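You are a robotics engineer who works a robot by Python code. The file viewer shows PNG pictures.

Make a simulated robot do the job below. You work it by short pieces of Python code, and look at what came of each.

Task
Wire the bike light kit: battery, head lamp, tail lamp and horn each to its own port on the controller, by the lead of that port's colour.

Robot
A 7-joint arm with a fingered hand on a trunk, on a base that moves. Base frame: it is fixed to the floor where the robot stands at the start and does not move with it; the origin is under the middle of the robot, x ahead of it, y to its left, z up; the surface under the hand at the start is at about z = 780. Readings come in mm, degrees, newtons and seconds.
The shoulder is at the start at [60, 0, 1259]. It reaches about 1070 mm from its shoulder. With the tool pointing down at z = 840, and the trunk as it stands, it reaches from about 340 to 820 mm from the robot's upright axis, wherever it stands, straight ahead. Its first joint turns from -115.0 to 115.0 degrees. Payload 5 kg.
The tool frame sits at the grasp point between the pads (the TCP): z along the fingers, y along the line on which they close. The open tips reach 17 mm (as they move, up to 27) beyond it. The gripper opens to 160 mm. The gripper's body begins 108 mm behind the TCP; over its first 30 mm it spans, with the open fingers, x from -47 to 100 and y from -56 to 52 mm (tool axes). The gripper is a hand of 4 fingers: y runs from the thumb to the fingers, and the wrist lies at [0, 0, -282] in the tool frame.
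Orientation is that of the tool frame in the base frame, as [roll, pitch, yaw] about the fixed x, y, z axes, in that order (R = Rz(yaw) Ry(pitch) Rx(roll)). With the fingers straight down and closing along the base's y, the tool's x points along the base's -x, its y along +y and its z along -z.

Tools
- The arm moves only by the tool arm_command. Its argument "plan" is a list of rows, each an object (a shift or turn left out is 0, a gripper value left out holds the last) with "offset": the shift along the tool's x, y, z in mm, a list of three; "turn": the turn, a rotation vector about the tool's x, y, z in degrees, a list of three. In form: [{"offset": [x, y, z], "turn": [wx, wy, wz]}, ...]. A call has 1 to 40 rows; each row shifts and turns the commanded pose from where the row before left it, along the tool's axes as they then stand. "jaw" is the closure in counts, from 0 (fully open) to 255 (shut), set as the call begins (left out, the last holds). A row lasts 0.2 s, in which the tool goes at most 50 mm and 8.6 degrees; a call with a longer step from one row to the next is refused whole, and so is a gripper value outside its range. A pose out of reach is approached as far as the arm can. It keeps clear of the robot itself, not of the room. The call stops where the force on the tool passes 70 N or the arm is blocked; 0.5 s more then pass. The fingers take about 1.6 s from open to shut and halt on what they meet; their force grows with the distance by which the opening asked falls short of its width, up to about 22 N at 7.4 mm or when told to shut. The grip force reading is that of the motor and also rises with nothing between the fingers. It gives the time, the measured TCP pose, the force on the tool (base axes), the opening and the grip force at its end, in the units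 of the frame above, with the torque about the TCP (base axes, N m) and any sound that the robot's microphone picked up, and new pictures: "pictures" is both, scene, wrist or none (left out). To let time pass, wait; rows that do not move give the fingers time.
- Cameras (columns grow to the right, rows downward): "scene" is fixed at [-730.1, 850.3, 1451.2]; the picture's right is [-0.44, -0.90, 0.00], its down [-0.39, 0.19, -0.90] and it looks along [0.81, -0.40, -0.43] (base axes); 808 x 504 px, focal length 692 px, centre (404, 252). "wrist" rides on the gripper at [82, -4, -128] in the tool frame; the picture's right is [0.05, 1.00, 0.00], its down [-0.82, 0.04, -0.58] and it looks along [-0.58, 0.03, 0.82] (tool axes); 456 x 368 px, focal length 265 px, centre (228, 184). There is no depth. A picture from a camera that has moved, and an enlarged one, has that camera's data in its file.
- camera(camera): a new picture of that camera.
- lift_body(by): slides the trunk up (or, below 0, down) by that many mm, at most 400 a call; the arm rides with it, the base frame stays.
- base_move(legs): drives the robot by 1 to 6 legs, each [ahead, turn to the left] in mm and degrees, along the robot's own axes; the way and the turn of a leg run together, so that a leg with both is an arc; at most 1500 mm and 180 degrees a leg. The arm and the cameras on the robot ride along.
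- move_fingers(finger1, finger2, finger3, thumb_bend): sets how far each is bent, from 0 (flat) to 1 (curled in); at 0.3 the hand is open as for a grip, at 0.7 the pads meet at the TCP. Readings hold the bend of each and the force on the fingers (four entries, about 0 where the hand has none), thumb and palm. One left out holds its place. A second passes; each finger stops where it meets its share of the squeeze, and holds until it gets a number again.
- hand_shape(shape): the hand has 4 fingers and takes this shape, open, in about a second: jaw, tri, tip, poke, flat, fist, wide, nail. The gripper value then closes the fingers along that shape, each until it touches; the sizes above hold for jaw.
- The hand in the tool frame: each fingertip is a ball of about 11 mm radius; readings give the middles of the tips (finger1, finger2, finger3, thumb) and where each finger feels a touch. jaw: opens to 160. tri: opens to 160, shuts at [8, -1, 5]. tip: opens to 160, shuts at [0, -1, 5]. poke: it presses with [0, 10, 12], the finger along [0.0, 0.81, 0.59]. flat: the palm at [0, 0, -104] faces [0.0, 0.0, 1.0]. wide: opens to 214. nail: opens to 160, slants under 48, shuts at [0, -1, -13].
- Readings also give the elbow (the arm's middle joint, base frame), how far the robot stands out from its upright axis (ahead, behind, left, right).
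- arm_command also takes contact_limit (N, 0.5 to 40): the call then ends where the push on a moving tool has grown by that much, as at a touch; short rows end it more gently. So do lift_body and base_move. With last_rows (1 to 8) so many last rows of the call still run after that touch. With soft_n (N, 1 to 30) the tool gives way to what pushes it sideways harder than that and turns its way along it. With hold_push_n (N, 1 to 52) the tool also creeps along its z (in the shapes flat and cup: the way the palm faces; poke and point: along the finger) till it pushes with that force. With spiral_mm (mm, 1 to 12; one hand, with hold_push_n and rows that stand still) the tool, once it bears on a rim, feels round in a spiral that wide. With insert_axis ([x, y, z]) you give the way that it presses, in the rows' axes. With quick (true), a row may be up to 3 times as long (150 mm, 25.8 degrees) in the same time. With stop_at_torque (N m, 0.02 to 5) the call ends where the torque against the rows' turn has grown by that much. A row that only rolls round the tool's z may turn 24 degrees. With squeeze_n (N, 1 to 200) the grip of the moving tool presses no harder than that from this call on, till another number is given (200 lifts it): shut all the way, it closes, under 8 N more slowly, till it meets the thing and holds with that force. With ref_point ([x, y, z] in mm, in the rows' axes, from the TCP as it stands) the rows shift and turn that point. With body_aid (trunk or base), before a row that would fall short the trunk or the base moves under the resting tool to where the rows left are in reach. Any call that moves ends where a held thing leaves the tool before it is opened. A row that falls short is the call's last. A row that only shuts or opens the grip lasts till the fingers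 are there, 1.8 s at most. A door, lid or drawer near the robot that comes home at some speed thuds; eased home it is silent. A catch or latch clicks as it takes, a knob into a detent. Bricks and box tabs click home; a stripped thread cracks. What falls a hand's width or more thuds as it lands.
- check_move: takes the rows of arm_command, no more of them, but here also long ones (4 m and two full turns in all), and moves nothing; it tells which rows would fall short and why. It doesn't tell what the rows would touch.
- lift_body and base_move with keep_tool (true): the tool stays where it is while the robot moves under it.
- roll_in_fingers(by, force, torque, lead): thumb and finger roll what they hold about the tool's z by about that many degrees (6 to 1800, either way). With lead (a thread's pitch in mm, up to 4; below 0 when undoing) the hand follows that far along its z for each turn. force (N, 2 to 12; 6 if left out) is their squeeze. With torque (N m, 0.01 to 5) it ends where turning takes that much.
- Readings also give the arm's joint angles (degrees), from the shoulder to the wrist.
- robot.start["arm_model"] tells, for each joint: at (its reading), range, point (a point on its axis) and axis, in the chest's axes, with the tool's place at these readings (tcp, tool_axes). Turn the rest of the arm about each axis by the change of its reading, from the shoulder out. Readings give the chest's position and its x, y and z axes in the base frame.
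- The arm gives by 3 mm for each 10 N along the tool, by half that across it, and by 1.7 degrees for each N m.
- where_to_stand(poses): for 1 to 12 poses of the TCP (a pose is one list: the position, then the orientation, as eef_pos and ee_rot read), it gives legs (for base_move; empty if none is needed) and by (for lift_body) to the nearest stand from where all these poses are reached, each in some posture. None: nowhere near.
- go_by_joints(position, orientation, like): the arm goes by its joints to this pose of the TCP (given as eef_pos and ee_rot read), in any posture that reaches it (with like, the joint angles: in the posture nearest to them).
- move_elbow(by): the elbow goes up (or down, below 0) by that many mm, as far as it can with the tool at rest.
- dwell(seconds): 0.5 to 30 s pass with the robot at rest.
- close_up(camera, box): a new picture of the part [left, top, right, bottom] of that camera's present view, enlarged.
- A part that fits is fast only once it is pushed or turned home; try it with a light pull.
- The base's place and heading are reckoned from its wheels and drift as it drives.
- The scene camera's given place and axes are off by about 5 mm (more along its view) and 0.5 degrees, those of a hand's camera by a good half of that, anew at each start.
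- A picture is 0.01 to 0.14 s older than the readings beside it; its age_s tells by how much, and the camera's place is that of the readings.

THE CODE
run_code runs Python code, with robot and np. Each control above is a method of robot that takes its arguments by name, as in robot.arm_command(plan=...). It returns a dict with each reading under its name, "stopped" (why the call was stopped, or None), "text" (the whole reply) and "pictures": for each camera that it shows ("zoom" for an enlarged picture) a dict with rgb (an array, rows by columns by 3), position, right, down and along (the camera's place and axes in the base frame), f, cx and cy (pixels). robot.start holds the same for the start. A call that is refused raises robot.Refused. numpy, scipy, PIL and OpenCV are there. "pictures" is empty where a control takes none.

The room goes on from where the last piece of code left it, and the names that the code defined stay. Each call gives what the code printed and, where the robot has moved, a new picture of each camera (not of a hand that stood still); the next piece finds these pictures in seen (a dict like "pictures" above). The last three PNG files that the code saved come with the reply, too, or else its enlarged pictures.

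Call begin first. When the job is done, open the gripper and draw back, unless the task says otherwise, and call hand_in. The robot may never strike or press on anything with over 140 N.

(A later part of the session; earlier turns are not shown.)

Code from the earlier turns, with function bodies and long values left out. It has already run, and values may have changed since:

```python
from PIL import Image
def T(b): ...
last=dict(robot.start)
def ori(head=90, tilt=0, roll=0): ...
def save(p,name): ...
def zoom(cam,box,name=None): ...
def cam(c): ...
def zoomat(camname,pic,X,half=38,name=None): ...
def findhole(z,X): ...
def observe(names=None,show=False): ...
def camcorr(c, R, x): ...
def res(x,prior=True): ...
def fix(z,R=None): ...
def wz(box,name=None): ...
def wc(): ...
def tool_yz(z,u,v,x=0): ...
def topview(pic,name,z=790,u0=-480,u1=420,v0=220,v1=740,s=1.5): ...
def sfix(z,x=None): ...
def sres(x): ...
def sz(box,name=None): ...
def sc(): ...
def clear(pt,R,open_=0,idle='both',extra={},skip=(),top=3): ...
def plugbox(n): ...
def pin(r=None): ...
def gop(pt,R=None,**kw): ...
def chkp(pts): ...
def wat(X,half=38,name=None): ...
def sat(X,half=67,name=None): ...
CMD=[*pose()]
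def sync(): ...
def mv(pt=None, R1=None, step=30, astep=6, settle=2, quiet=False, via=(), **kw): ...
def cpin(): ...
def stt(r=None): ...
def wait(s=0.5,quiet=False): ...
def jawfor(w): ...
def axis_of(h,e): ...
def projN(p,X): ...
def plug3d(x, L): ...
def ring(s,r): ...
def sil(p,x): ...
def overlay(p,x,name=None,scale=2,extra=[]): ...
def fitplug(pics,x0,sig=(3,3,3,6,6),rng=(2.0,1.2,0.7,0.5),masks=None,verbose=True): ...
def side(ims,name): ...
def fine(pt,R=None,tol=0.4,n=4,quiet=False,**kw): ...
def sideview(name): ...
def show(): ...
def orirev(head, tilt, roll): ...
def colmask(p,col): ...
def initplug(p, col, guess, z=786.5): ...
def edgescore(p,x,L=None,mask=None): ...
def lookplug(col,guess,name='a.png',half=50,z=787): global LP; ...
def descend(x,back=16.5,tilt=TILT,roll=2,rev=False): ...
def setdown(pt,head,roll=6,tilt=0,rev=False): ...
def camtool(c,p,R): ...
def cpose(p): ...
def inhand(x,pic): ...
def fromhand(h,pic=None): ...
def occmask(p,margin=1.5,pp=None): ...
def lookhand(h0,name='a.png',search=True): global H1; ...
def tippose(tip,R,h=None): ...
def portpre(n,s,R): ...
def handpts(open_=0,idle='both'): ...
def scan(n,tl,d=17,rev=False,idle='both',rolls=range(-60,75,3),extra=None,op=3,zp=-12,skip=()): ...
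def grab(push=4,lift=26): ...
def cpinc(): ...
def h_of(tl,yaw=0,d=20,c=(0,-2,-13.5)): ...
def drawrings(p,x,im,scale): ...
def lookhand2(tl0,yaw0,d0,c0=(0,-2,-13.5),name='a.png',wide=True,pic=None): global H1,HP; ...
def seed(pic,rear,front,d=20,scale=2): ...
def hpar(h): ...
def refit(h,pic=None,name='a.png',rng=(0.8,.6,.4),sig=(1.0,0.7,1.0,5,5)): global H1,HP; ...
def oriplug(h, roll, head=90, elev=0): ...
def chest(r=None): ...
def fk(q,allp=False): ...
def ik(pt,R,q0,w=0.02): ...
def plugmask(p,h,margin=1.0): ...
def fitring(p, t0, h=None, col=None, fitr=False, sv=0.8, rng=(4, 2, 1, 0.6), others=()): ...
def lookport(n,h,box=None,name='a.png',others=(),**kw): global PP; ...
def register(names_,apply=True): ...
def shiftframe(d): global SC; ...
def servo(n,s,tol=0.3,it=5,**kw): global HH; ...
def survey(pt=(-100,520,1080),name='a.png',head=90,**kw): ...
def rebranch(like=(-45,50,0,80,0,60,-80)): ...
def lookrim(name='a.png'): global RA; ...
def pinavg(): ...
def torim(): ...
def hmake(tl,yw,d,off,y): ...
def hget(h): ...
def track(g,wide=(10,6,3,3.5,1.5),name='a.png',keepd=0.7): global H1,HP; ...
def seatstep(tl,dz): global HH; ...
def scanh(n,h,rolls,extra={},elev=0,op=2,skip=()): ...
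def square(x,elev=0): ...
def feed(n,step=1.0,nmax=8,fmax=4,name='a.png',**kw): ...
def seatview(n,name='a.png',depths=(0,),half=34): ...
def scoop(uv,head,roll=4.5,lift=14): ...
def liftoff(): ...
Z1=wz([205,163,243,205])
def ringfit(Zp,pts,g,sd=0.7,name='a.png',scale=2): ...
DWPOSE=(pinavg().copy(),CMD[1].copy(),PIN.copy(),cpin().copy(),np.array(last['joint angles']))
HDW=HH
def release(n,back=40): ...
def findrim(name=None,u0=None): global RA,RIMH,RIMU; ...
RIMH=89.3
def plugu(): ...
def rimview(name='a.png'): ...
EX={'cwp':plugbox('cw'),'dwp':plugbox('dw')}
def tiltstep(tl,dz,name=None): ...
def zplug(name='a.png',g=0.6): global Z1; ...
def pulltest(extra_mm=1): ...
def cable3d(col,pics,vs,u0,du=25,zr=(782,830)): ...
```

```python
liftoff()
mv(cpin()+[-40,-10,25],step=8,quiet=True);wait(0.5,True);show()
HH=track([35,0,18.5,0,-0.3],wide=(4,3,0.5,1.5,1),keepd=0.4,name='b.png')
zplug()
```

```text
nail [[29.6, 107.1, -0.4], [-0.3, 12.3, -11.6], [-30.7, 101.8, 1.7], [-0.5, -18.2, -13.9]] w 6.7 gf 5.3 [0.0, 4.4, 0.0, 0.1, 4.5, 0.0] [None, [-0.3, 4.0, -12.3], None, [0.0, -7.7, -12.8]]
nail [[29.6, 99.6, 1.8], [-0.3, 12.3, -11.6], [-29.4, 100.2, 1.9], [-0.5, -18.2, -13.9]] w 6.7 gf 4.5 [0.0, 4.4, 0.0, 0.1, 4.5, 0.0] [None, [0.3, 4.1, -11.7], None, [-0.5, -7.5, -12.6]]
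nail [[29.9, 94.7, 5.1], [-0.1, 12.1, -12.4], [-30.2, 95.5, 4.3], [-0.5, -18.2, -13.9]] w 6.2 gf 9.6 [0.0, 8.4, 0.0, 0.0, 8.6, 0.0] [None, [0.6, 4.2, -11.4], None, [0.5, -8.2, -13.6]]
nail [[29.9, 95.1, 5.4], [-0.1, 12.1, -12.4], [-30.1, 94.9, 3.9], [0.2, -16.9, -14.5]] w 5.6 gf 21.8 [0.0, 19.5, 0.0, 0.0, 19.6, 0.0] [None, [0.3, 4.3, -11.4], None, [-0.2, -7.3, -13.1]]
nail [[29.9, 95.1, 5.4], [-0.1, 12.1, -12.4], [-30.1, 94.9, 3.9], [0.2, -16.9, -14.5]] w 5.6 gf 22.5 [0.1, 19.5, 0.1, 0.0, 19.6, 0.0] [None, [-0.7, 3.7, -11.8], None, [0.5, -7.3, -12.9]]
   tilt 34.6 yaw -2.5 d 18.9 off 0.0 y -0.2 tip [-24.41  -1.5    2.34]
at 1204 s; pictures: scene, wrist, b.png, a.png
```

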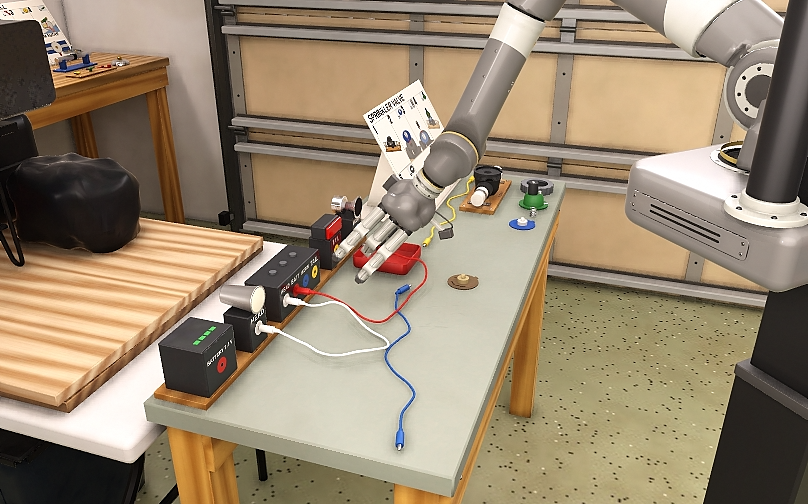

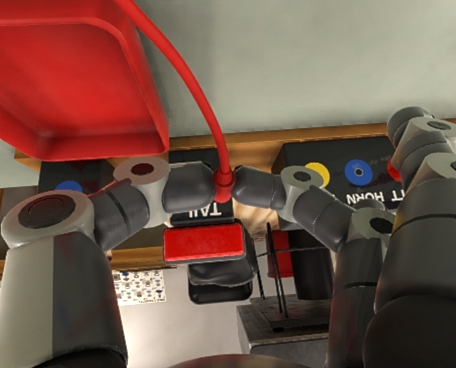

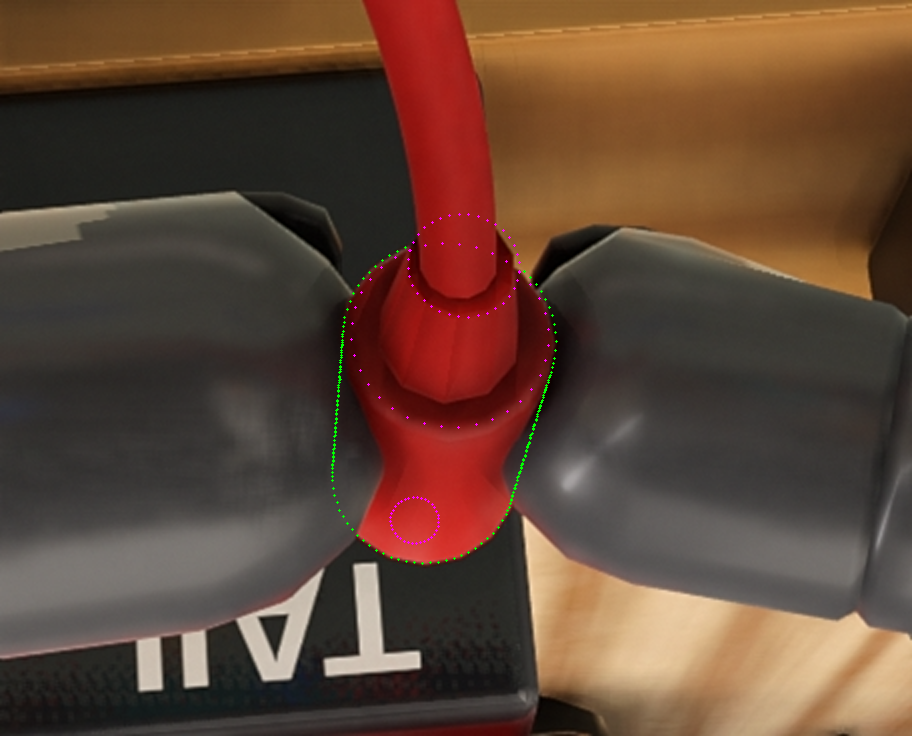

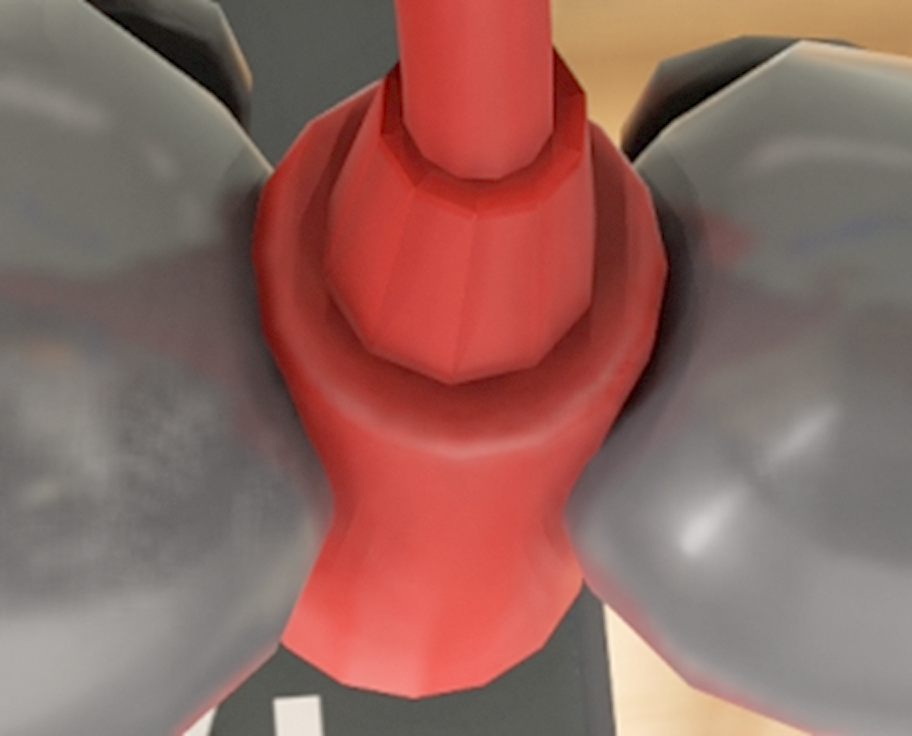

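```python
pts={(-35.8,2.95):[(387,77),(380,140),(415,193),(475,219),(537,207),(583,160),(586,95),(556,45)],
     (-26,4.1):[(327,270),(370,349),(453,384),(538,368),(590,305)],
     (-25,6.1):[(251,252),(265,180),(306,120),(648,188),(667,268),(657,340)],
     (-0.6,6.1):[(281,642),(343,685),(414,698),(485,686),(545,647),(582,588)]}
HH=ringfit(Z1,pts,hget(HH),sd=1.5,name=None)
scanh('dr',HH,(24,27,30,33),extra=EX)
RI=oriplug(HH,28)
pre=portpre('dr',45,RI)+[0,0,6]
r=chkp([([40,520,960],CMD[1]),([-150,500,1000],RI),([pre[0],530,920],RI),(pre,RI),(portpre('dr',-12,RI),RI)])
mv([pre[0],535,900],RI,via=[([40,520,960],None),([-130,500,1000],RI),([-290,510,970],RI)],step=14,astep=4)
z=sat([-230,500,840],190);Image.fromarray(z['rgb']).save('a.png')
```

```text
tilt 34.8 yaw -2.2 d 18.4 off 0.3 y -0.3 tip [-24.08  -1.31   1.89] res [-0.13 -0.05 -0.01  0.05 -0.01 -0.06 -0.14 -0.05 -0.2  -0.06  0.01  0.09 -0.07 -0.06  0.11  0.23 -0.   -0.03  0.08  0.02  0.04 -0.02  0.02  0.03
  0.  ]
24 [(6.4, 'bat', 'th'), (7.9, 'bat', 'f2'), (10.5, 'bat', 'f3'), (11.5, 'board', 'th')]
27 [(6.4, 'bat', 'th'), (7.9, 'bat', 'f2'), (9.7, 'board', 'th'), (10.4, 'bat', 'f3')]
30 [(6.4, 'bat', 'th'), (7.9, 'bat', 'f2'), (7.9, 'board', 'th'), (10.9, 'bat', 'f3')]
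33 [(6.3, 'board', 'th'), (6.4, 'bat', 'th'), (7.9, 'bat', 'f2'), (11.3, 'bat', 'f3')]
7 every row is in reach

t 1213.4 pin [-359.15  536.23  900.15] err [2.05 1.25 0.11] [ 0.   -0.33 -0.1 ] F [ 0.57 -0.56 -0.2 ] w 5.6 gf 22.1 ff [0.1, 19.4, 0.0, 0.1, 19.4, 0.0]  {'touch': [None, [0.3, 3.8, -11.7], None, [-0.1, -6.4, -13.0]]}
at 1213 s; pictures: scene, wrist, a.png
```

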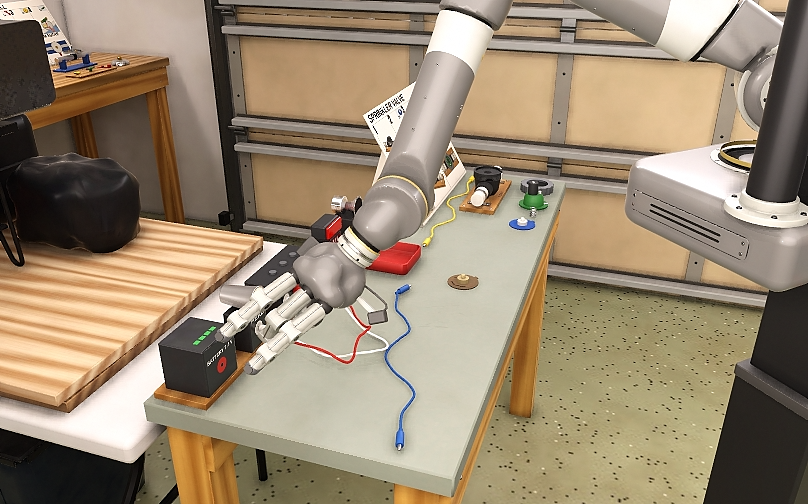

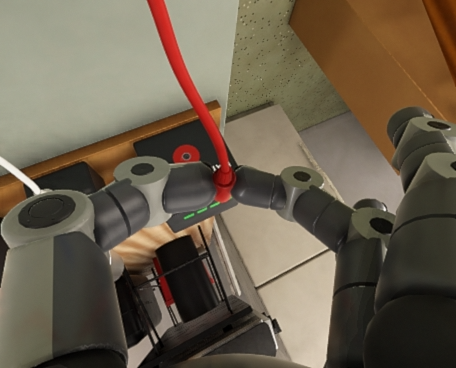

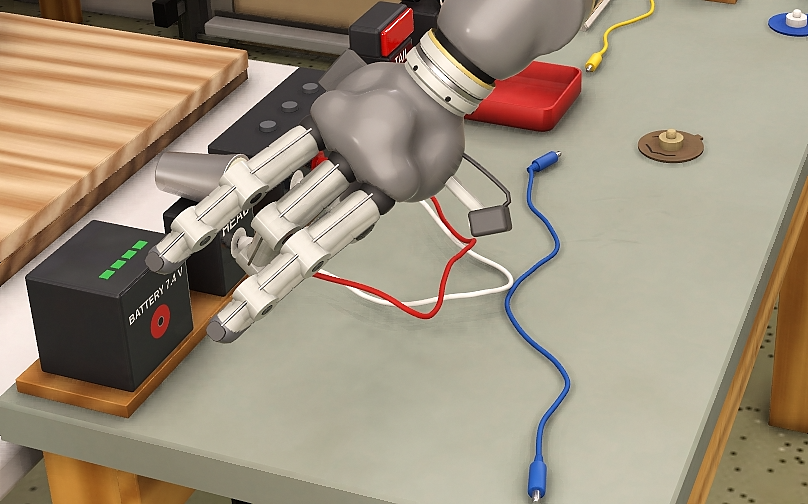

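```python
mv(pre,RI,via=[([pre[0],548,848],RI)],step=8,contact_limit=3)
wait(0.5,True);KW={}
e,t,x=lookport('dr',HH,sv=2.5,name='c.png',**KW)
mv(cpin()+e-[0,20,0],step=4,contact_limit=3,settle=3)
e,t,x=lookport('dr',HH,sv=2.5,name='b.png',**KW)
mv(cpin()+e-[0,8,0],step=2,contact_limit=3,settle=3)
e,t,x=lookport('dr',HH,sv=2.5,name='a.png',**KW)
```

```text
t 1217.1 pin [-360.64  567.19  831.55] err [ 0.56  0.42 -2.63] [ 0.   -0.33 -0.1 ] F [ 0.57 -0.13 -0.9 ] w 5.6 gf 22.0 ff [0.1, 19.3, 0.0, 0.0, 19.5, 0.0]  {'touch': [None, [-0.1, 4.7, -12.1], None, [0.4, -6.9, -13.3]]}
ring [-361.73  639.35  831.59   12.69] n 118 tip [-361.08  595.52  833.59] head 89.9 elev -0.0 ring-tip [-0.65 43.83 -2.01]
t 1219.6 pin [-359.65  591.81  830.65] err [ 2.2   1.21 -1.52] [ 0.   -0.33 -0.1 ] F [-0.21  0.07 -0.1 ] w 5.2 gf 22.4 ff [0.0, 19.8, 0.0, 0.0, 20.0, 0.0]  {'touch': [None, [0.2, 3.8, -12.3], None, [-0.2, -7.3, -13.6]]}
ring [-361.85  639.19  831.22   12.69] n 84 tip [-360.61  620.2   832.56] head 89.8 elev -0.0 ring-tip [-1.23 18.99 -1.34]
t 1221.6 pin [-361.12  602.75  827.15] err [ 1.96  1.16 -3.68] [ 0.   -0.33 -0.1 ] F [-0.07 -0.07 -0.7 ] w 5.2 gf 22.2 ff [0.1, 19.7, 0.1, 0.1, 19.9, 0.0]  {'touch': [None, [0.2, 3.8, -12.6], None, [-0.4, -7.0, -12.7]]}
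ring [-361.49  640.11  832.36   12.69] n 85 tip [-361.57  631.66  830.46] head 89.9 elev -0.0 ring-tip [0.08 8.45 1.91]
at 1222 s; pictures: scene, wrist, c.png, b.png, a.png
```

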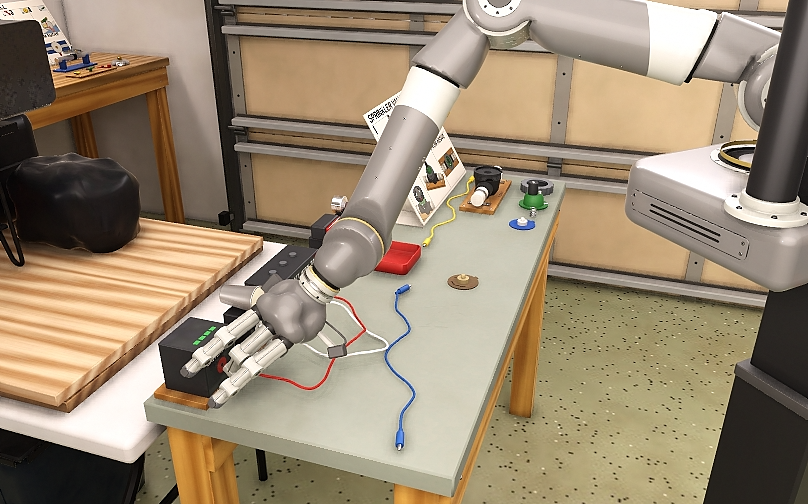

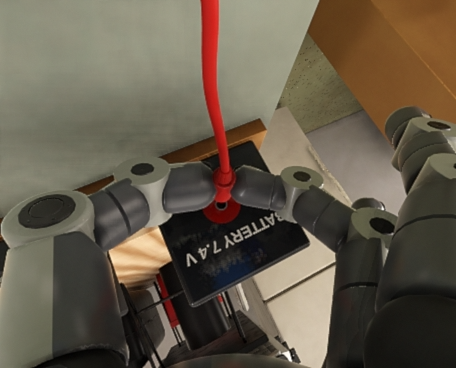

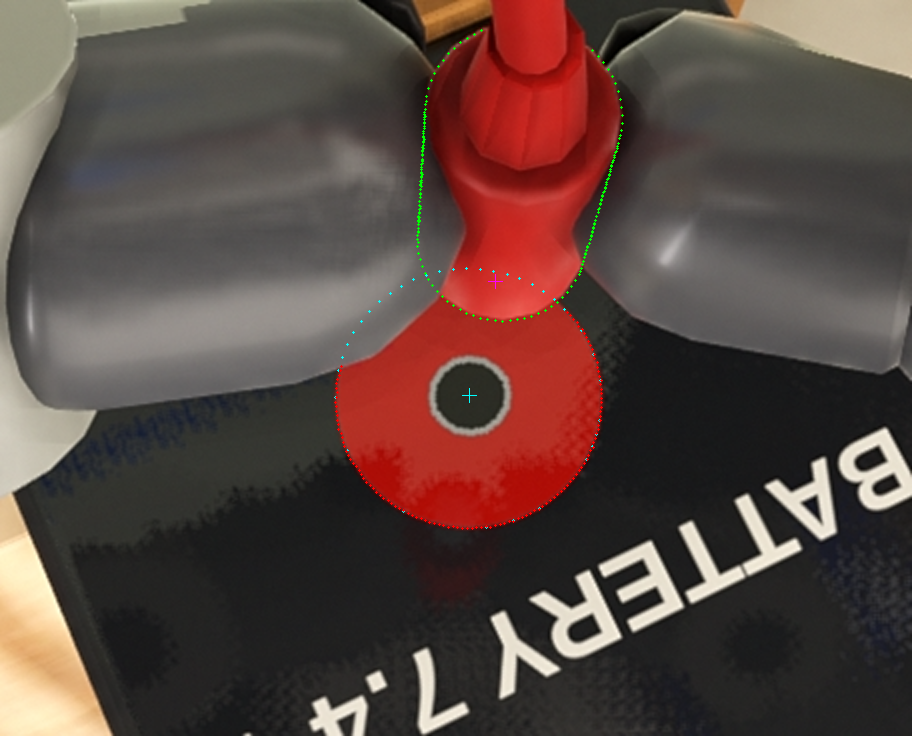

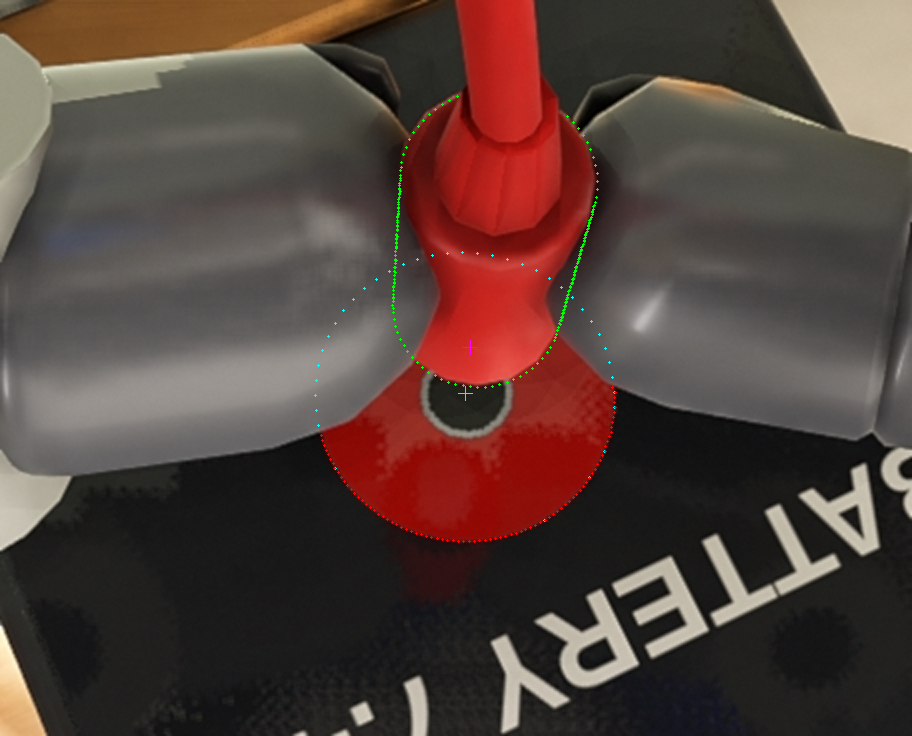

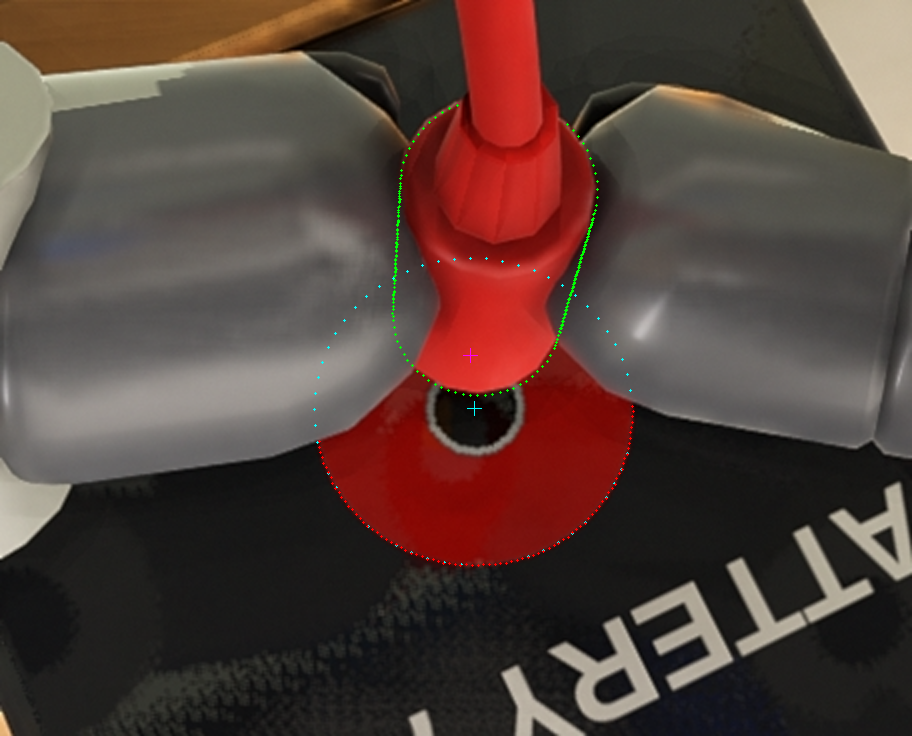

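```python
g=hget(HH);g[3]-=0.2;HH=hmake(*g)
def creep(n,s_end=-1.0,gain=0.7,tol=0.55,nmax=14,bias=(0.2,0.4),**kw):
    # approach while correcting sideways; goes on only when centred
    for i in range(nmax):
        e,t,x=lookport(n,HH,sv=2.5,name='a.png',**kw)
        F=T(last.get('mean force',last['wrist_force']))
        lat=np.array([e[0]-bias[0],0,e[2]-bias[1]]);ok=np.abs(lat).max()<tol
        if np.linalg.norm(F)>1.6: print('touch',F);break
        if e[1]<=s_end and ok:break
        fw=min(3,max(0,e[1]-1.5)) if e[1]>3 else (1.0 if np.abs(lat).max()<tol+0.35 and e[1]>s_end else 0)
        r=mv(cpin()+gain*lat+[0,fw,0],step=1,settle=3,quiet=True)
creep('dr',**KW)
feed('dr',step=1.0,nmax=6,fmax=4,name='a.png',**KW)
z=seatview('dr',name='b.png',depths=(0,5))
```

```text
ring [-361.5   640.15  832.36   12.69] n 85 tip [-361.66  631.64  830.28] head 89.9 elev -0.0 ring-tip [0.16 8.51 2.08]
ring [-361.56  639.7   831.86   12.69] n 74 tip [-361.68  633.98  831.68] head 89.8 elev -0.0 ring-tip [0.13 5.72 0.18]
ring [-361.82  639.73  831.91   12.69] n 70 tip [-363.2   638.02  832.04] head 89.9 elev -0.0 ring-tip [ 1.39  1.72 -0.13]
ring [-362.56  638.97  831.32   12.69] n 67 tip [-362.74  637.    831.79] head 89.8 elev -0.1 ring-tip [ 0.18  1.98 -0.47]
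ring [-362.22  639.83  831.21   12.69] n 72 tip [-362.78  639.26  830.02] head 89.9 elev -0.1 ring-tip [0.56 0.57 1.19]
ring [-362.19  639.67  831.24   12.69] n 72 tip [-362.77  639.26  830.  ] head 89.9 elev -0.1 ring-tip [0.58 0.41 1.24]
ring [-362.05  639.4   831.31   12.69] n 65 tip [-362.26  640.29  831.23] head 89.9 elev 0.0 ring-tip [ 0.2  -0.89  0.08]
ring [-362.6   639.69  830.42   12.69] n 61 tip [-362.28  642.12  830.72] head 89.9 elev -0.0 ring-tip [-0.31 -2.43 -0.3 ]
ring [-362.14  639.94  832.01   12.69] n 65 tip [-362.27  641.88  831.77] head 89.9 elev -0.0 ring-tip [ 0.13 -1.95  0.23]
ring [-363.23  639.3   831.74   12.69] n 61 tip [-362.66  641.32  832.05] head 90.0 elev -0.1 ring-tip [-0.57 -2.02 -0.31]
   F [-1.03 -0.68 -0.27] ff [0.0, 19.9, 0.0, 0.1, 19.3, 0.0] w 5.2 [None, [0.3, 4.5, -12.3], None, [0.8, -6.5, -12.9]] []
ring [-362.1   639.    831.26   12.69] n 60 tip [-361.41  642.25  831.41] head 89.9 elev -0.0 ring-tip [-0.69 -3.25 -0.14]
   F [-1.78 -1.85 -0.01] ff [0.0, 20.3, 0.0, 0.0, 19.2, 0.0] w 5.2 [None, [0.5, 4.2, -11.4], None, [0.9, -7.7, -12.9]] []
ring [-361.92  639.17  831.71   12.69] n 58 tip [-361.76  643.72  832.18] head 89.9 elev 0.0 ring-tip [-0.16 -4.54 -0.47]
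   F [-0.29 -3.06 -0.37] ff [0.0, 19.8, 0.0, 0.0, 20.3, 0.0] w 5.2 [None, [0.3, 3.9, -12.4], None, [0.8, -7.1, -12.9]] []
ring [-361.72  640.03  831.87   12.69] n 57 tip [-361.7   645.81  832.11] head 89.8 elev -0.0 ring-tip [-0.02 -5.78 -0.24]
   F [-0.31 -3.41 -0.31] ff [0.1, 20.0, 0.0, 0.1, 20.3, 0.0] w 5.4 [None, [0.6, 4.2, -11.7], None, [0.5, -6.9, -13.3]] []
ring [-362.2   639.9   831.69   12.69] n 58 tip [-361.97  645.76  831.66] head 89.8 elev -0.0 ring-tip [-0.23 -5.85  0.03]
   F [-0.6  -4.81 -0.08] ff [0.0, 20.3, 0.0, 0.1, 20.0, 0.1] w 5.4 [None, [-0.2, 3.6, -12.5], None, [0.5, -7.7, -12.7]] []
at 1238 s; pictures: scene, wrist, a.png, b.png
```

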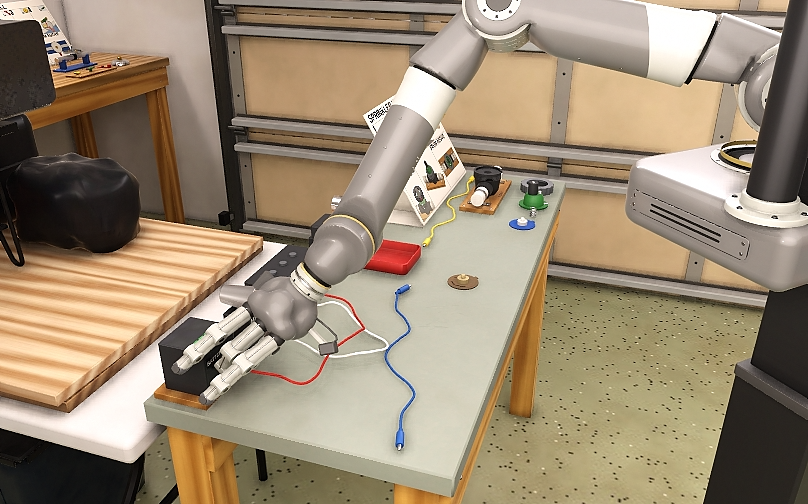

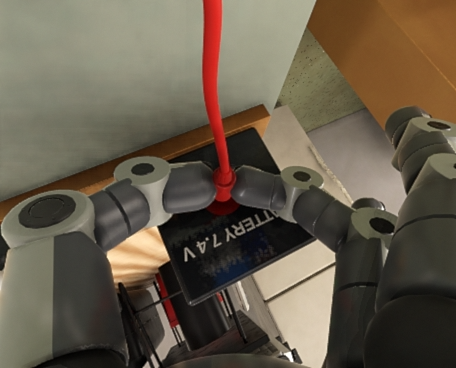

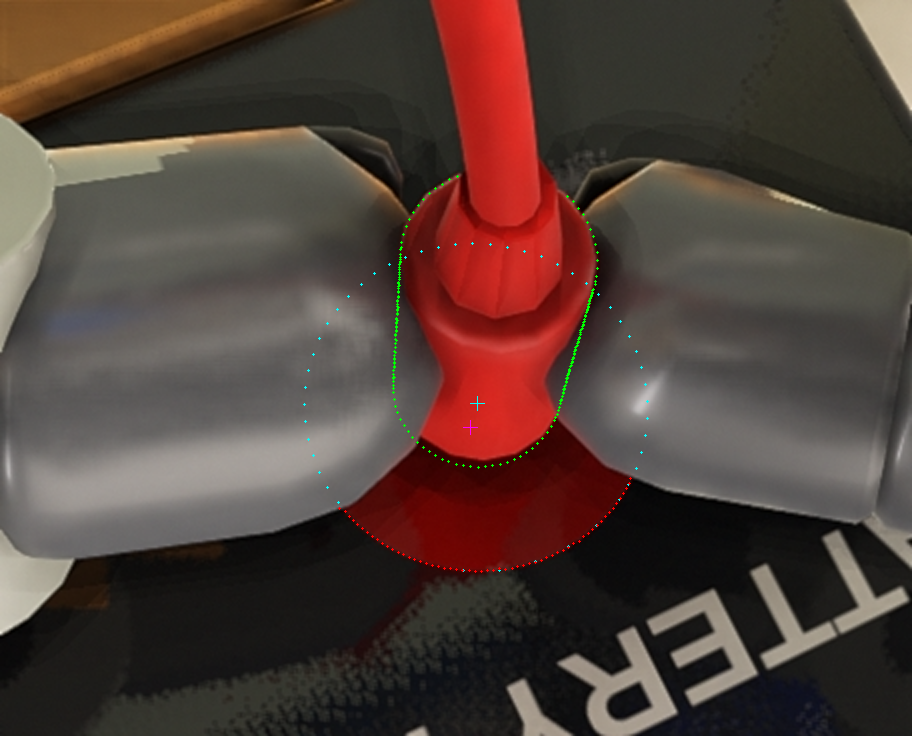

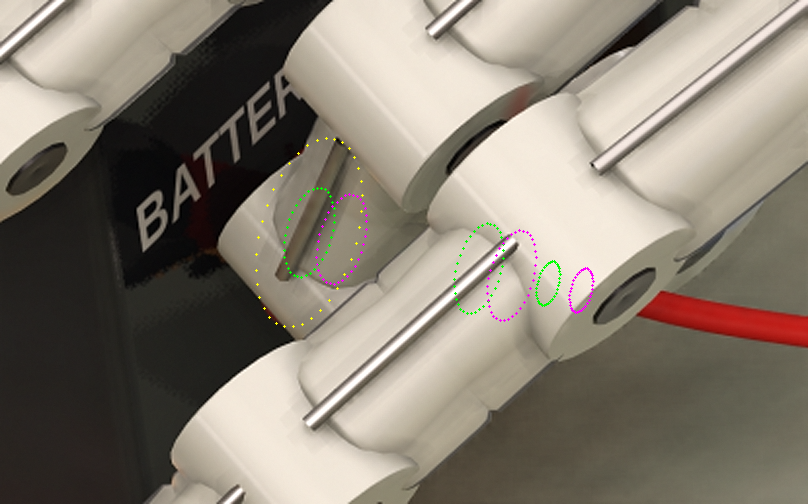

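```python
feed('dr',step=1.0,nmax=10,fmax=14,name='a.png',**KW)
```

```text
ring [-362.13  639.57  831.75   12.69] n 56 tip [-361.76  645.95  832.04] head 89.8 elev -0.1 ring-tip [-0.37 -6.39 -0.28]
   F [-0.77 -5.58 -0.58] ff [0.1, 20.3, 0.1, 0.1, 20.0, 0.0] w 5.4 [None, [0.9, 4.4, -12.6], None, [0.8, -6.6, -12.9]] []
ring [-362.55  639.09  831.06   12.69] n 60 tip [-362.5   645.65  830.42] head 89.8 elev -0.1 ring-tip [-0.05 -6.56  0.64]
   F [-0.72 -6.93  0.5 ] ff [0.0, 20.9, 0.0, 0.1, 20.2, 0.0] w 5.6 [None, [-0.6, 4.5, -12.5], None, [0.9, -7.2, -13.1]] []
ring [-362.81  639.68  831.54   12.69] n 56 tip [-362.97  647.52  831.28] head 89.9 elev -0.2 ring-tip [ 0.16 -7.84  0.26]
   F [ 0.   -9.41 -0.01] ff [0.0, 20.7, 0.0, 0.0, 21.0, 0.0] w 5.7 [None, [0.3, 3.4, -12.2], None, [1.1, -6.9, -12.9]] []
ring [-362.8   639.56  831.56   12.69] n 56 tip [-362.96  647.52  831.3 ] head 89.9 elev -0.2 ring-tip [ 0.16 -7.96  0.26]
   F [-0.16 -9.15 -0.34] ff [0.0, 20.8, 0.0, 0.0, 21.1, 0.0] w 5.7 [None, [-0.7, 4.3, -12.1], None, [1.0, -6.9, -12.8]] []
ring [-361.68  640.03  832.04   12.69] n 57 tip [-361.81  648.57  831.18] head 89.8 elev -0.1 ring-tip [ 0.13 -8.54  0.86]
   F [ -0.27 -10.56   0.43] ff [0.1, 21.7, 0.1, 0.0, 21.1, 0.1] w 5.7 [None, [0.4, 4.3, -11.9], None, [0.6, -6.7, -13.3]] []
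ring [-361.4   639.64  832.15   12.69] n 54 tip [-361.35  649.73  831.65] head 89.7 elev -0.1 ring-tip [ -0.05 -10.09   0.5 ]
   F [-0.23 -7.9   0.23] ff [0.0, 21.4, 0.0, 0.0, 20.9, 0.0] w 5.6 [None, [0.3, 4.5, -12.0], None, [1.1, -6.2, -13.7]] []
ring [-362.08  639.48  831.86   12.69] n 52 tip [-361.97  651.26  831.28] head 89.9 elev -0.1 ring-tip [ -0.11 -11.77   0.59]
   F [-1.33 -8.25  0.52] ff [0.1, 21.7, 0.1, 0.0, 20.4, 0.0] w 5.3 [None, [-0.3, 5.0, -12.5], None, [1.5, -7.0, -14.1]] ['heard: snap']
at 1247 s; pictures: scene, wrist, a.png
```

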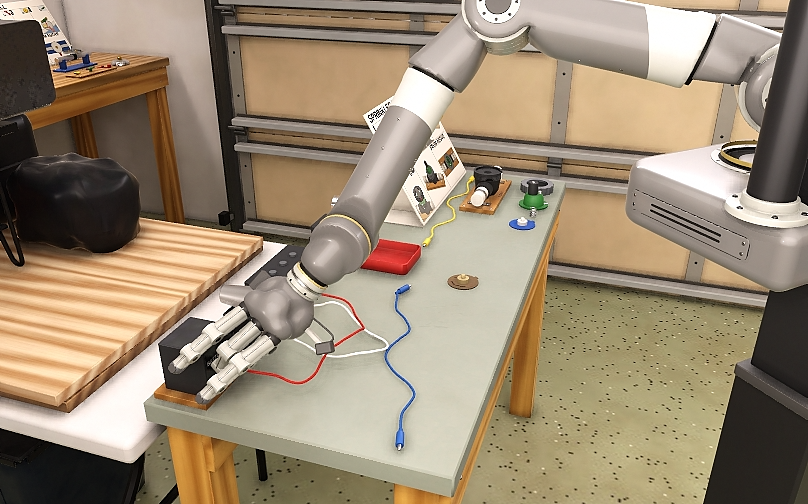

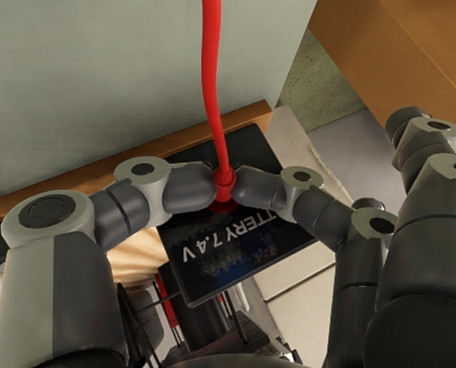

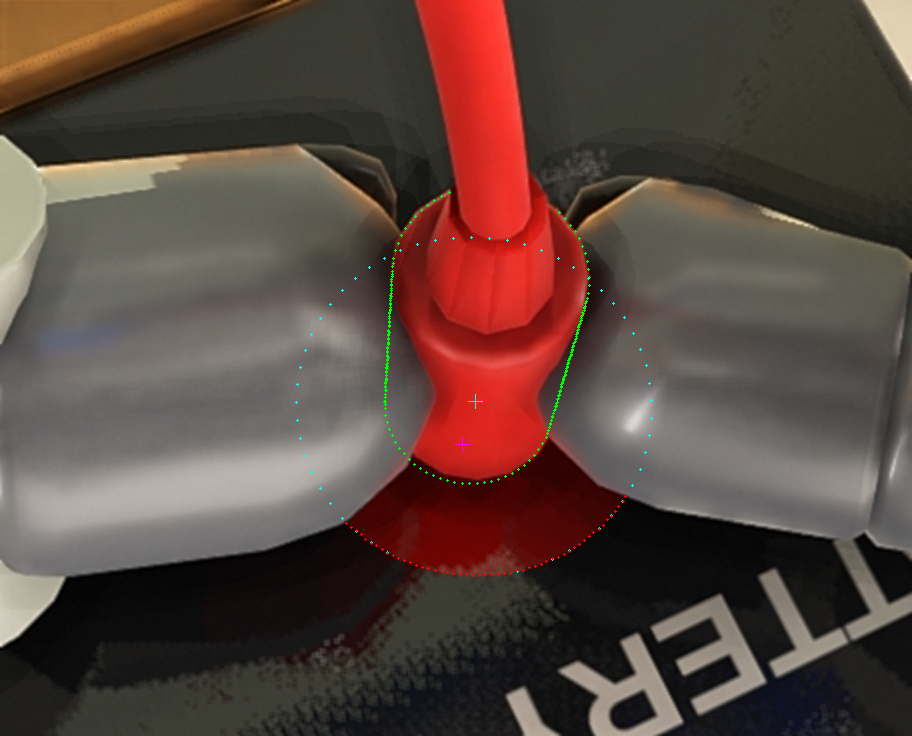

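```python
pulltest()
release('dr')
```

```text
push [-360.17  622.78  828.96] [-1.37 -9.63  0.38]
[-360.29  622.64  829.25] [-0.54 -5.69 -0.62] []
[-360.53  622.56  829.27] [ 0.2  -5.76 -0.72] []
[-360.28  622.51  829.36] [-1.44 -3.56 -0.69] []
[-361.8   622.53  830.86] [-0.34 -2.2  -1.97] []
[-362.16  622.46  831.16] [ 1.98 -1.36 -2.04] []
[-361.74  622.7   830.74] [ 0.23  2.87 -0.83] []
[0.35 1.89 0.1 ]
t 1258.9 pin [-361.66  622.21  830.34] err [ 0.48  2.4  -0.94] [ 0.02 -0.24  0.05] F [-0.14 -0.   -0.7 ] w 20.3 gf 0.1 ff [0.0, 0.1, 0.1, 0.0, 0.0, 0.1]  
nail [[30.0, 123.8, -13.4], [0.1, 19.7, -11.5], [-29.9, 123.3, -12.9], [-0.6, -22.6, -13.1]] w 20.3 gf 0.1 [0.0, 0.1, 0.1, 0.0, 0.0, 0.1] None
t 1261.7 pin [-344.9   597.02  859.04] err [ 1.06  0.   -0.85] [ 0.02 -0.24  0.05] F [ 0.28  0.29 -0.4 ] w 20.3 gf 0.1 ff [0.1, 0.0, 0.0, 0.1, 0.0, 0.0]
at 1262 s; pictures: scene, wrist, a.png, b.png
```

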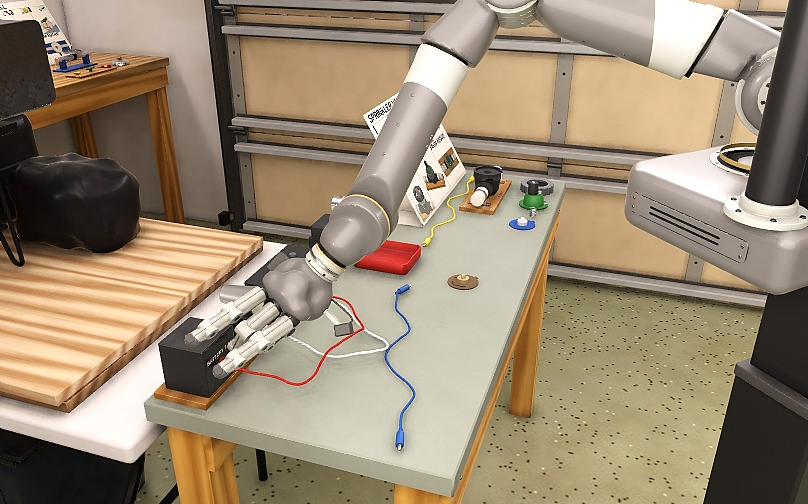

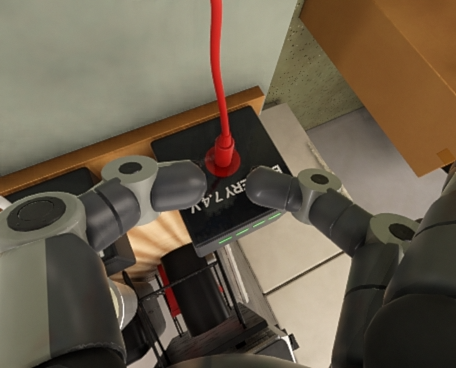

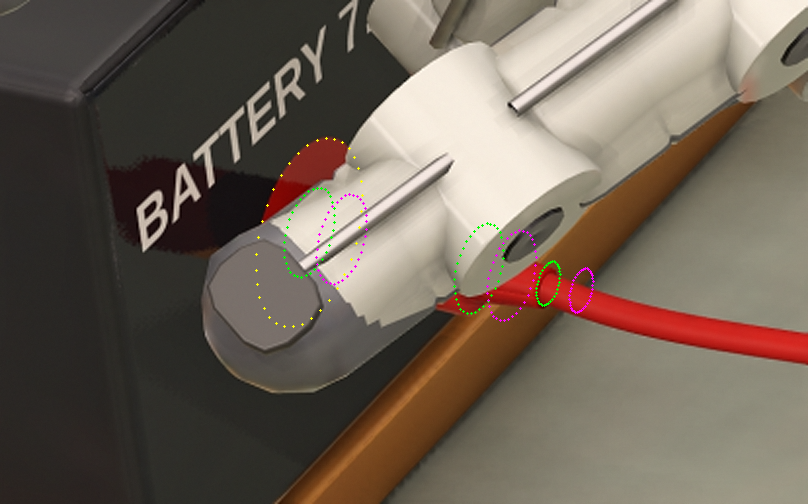

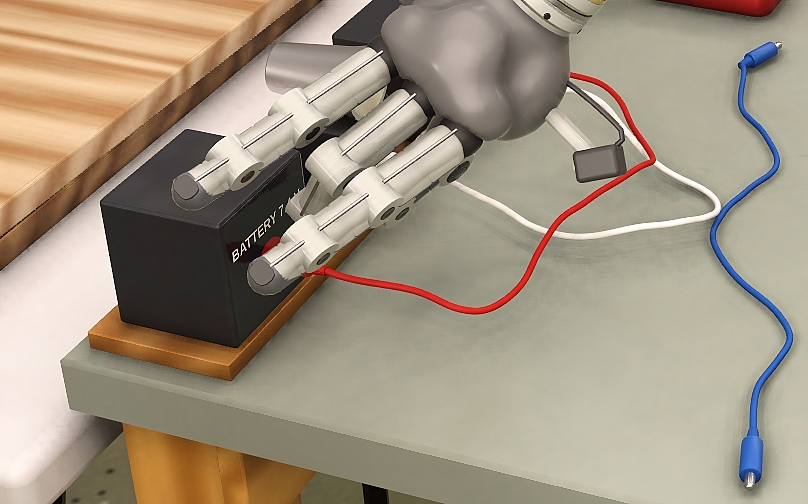

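```python
mv(cpin()+[10,-25,55],step=12,quiet=True)
z=seatview('dr',name='c.png',depths=(0,))
Rw=DWPOSE[1];zT=T(Rw[:,2]);tgt=DWPOSE[0]+[0,0.5,0]
mv(tgt-60*zT,Rw,via=[(tgt-100*zT+[0,0,10],Rw)],step=14,astep=4,jaw=jawfor(20),quiet=True)
mv(tgt-20*zT,step=5,contact_limit=3,settle=3)
HH=HDW
e,t,x=lookport('dw',HH,sv=2.5,name='b.png')
print(e-20*zT)
```

```text
t 1269.4 pin [-231.86  609.36  843.87] err [ 3.79  1.97 -0.82] [-0.03 -0.35 -0.21] F [ 0.14 -0.14  0.1 ] w 20.4 gf 0.0 ff [0.1, 0.0, 0.0, 0.0, 0.1, 0.0]  
ring [-246.95  640.52  831.95   12.69] n 19 tip [-233.82  640.61  845.76] head 89.8 elev -0.1 ring-tip [-13.13  -0.09 -13.8 ]
[ -3.35 -12.2   -1.25]
at 1269 s; pictures: scene, wrist, c.png, b.png
```

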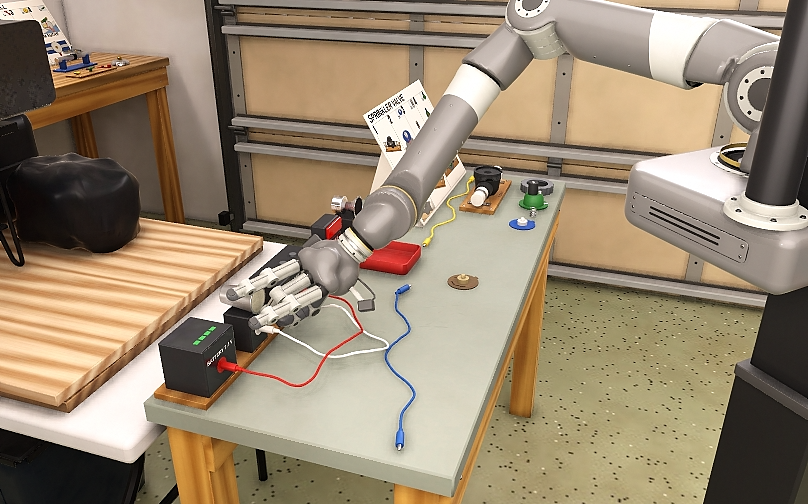

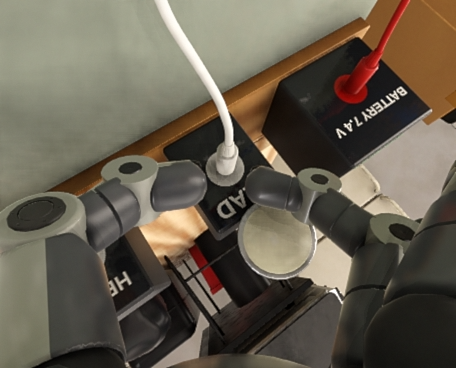

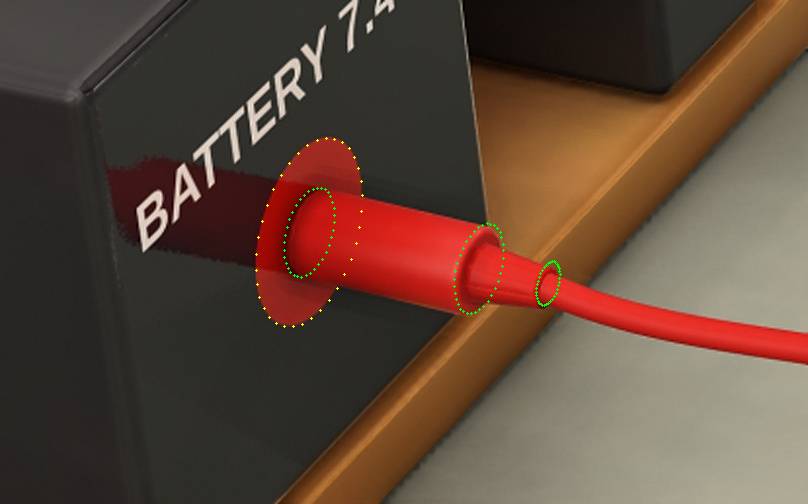

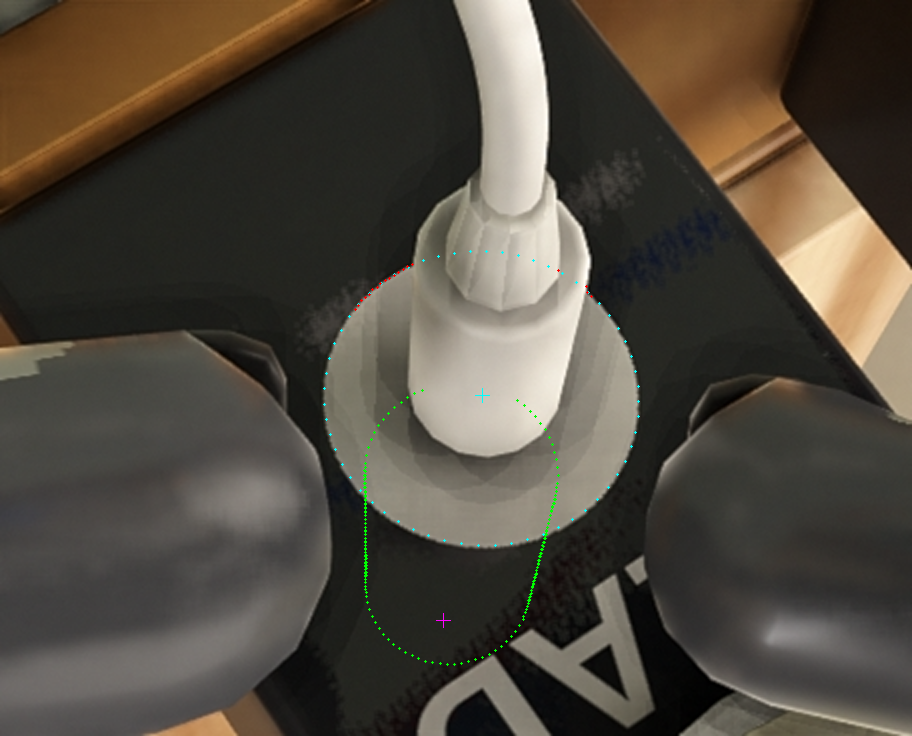

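```python
mv(cpin()+e-[0.3,-11,0.2],step=3,contact_limit=2.5,settle=3)
e,t,x=lookport('dw',HH,sv=2.5,name='b.png')
```

```text
t 1271.8 pin [-247.99  617.76  828.87] err [ 1.06 -0.57 -1.82] [-0.03 -0.35 -0.01] F [ 0.21 -0.21  0.6 ] w 19.8 gf 0.2 ff [0.1, 0.0, 0.1, 0.0, 0.0, 0.1]  
ring [-247.02  640.91  830.44   12.69] n 71 tip [-249.91  649.97  829.34] head 89.8 elev -0.1 ring-tip [ 2.89 -9.06  1.09]
at 1272 s; pictures: scene, wrist, b.png
```

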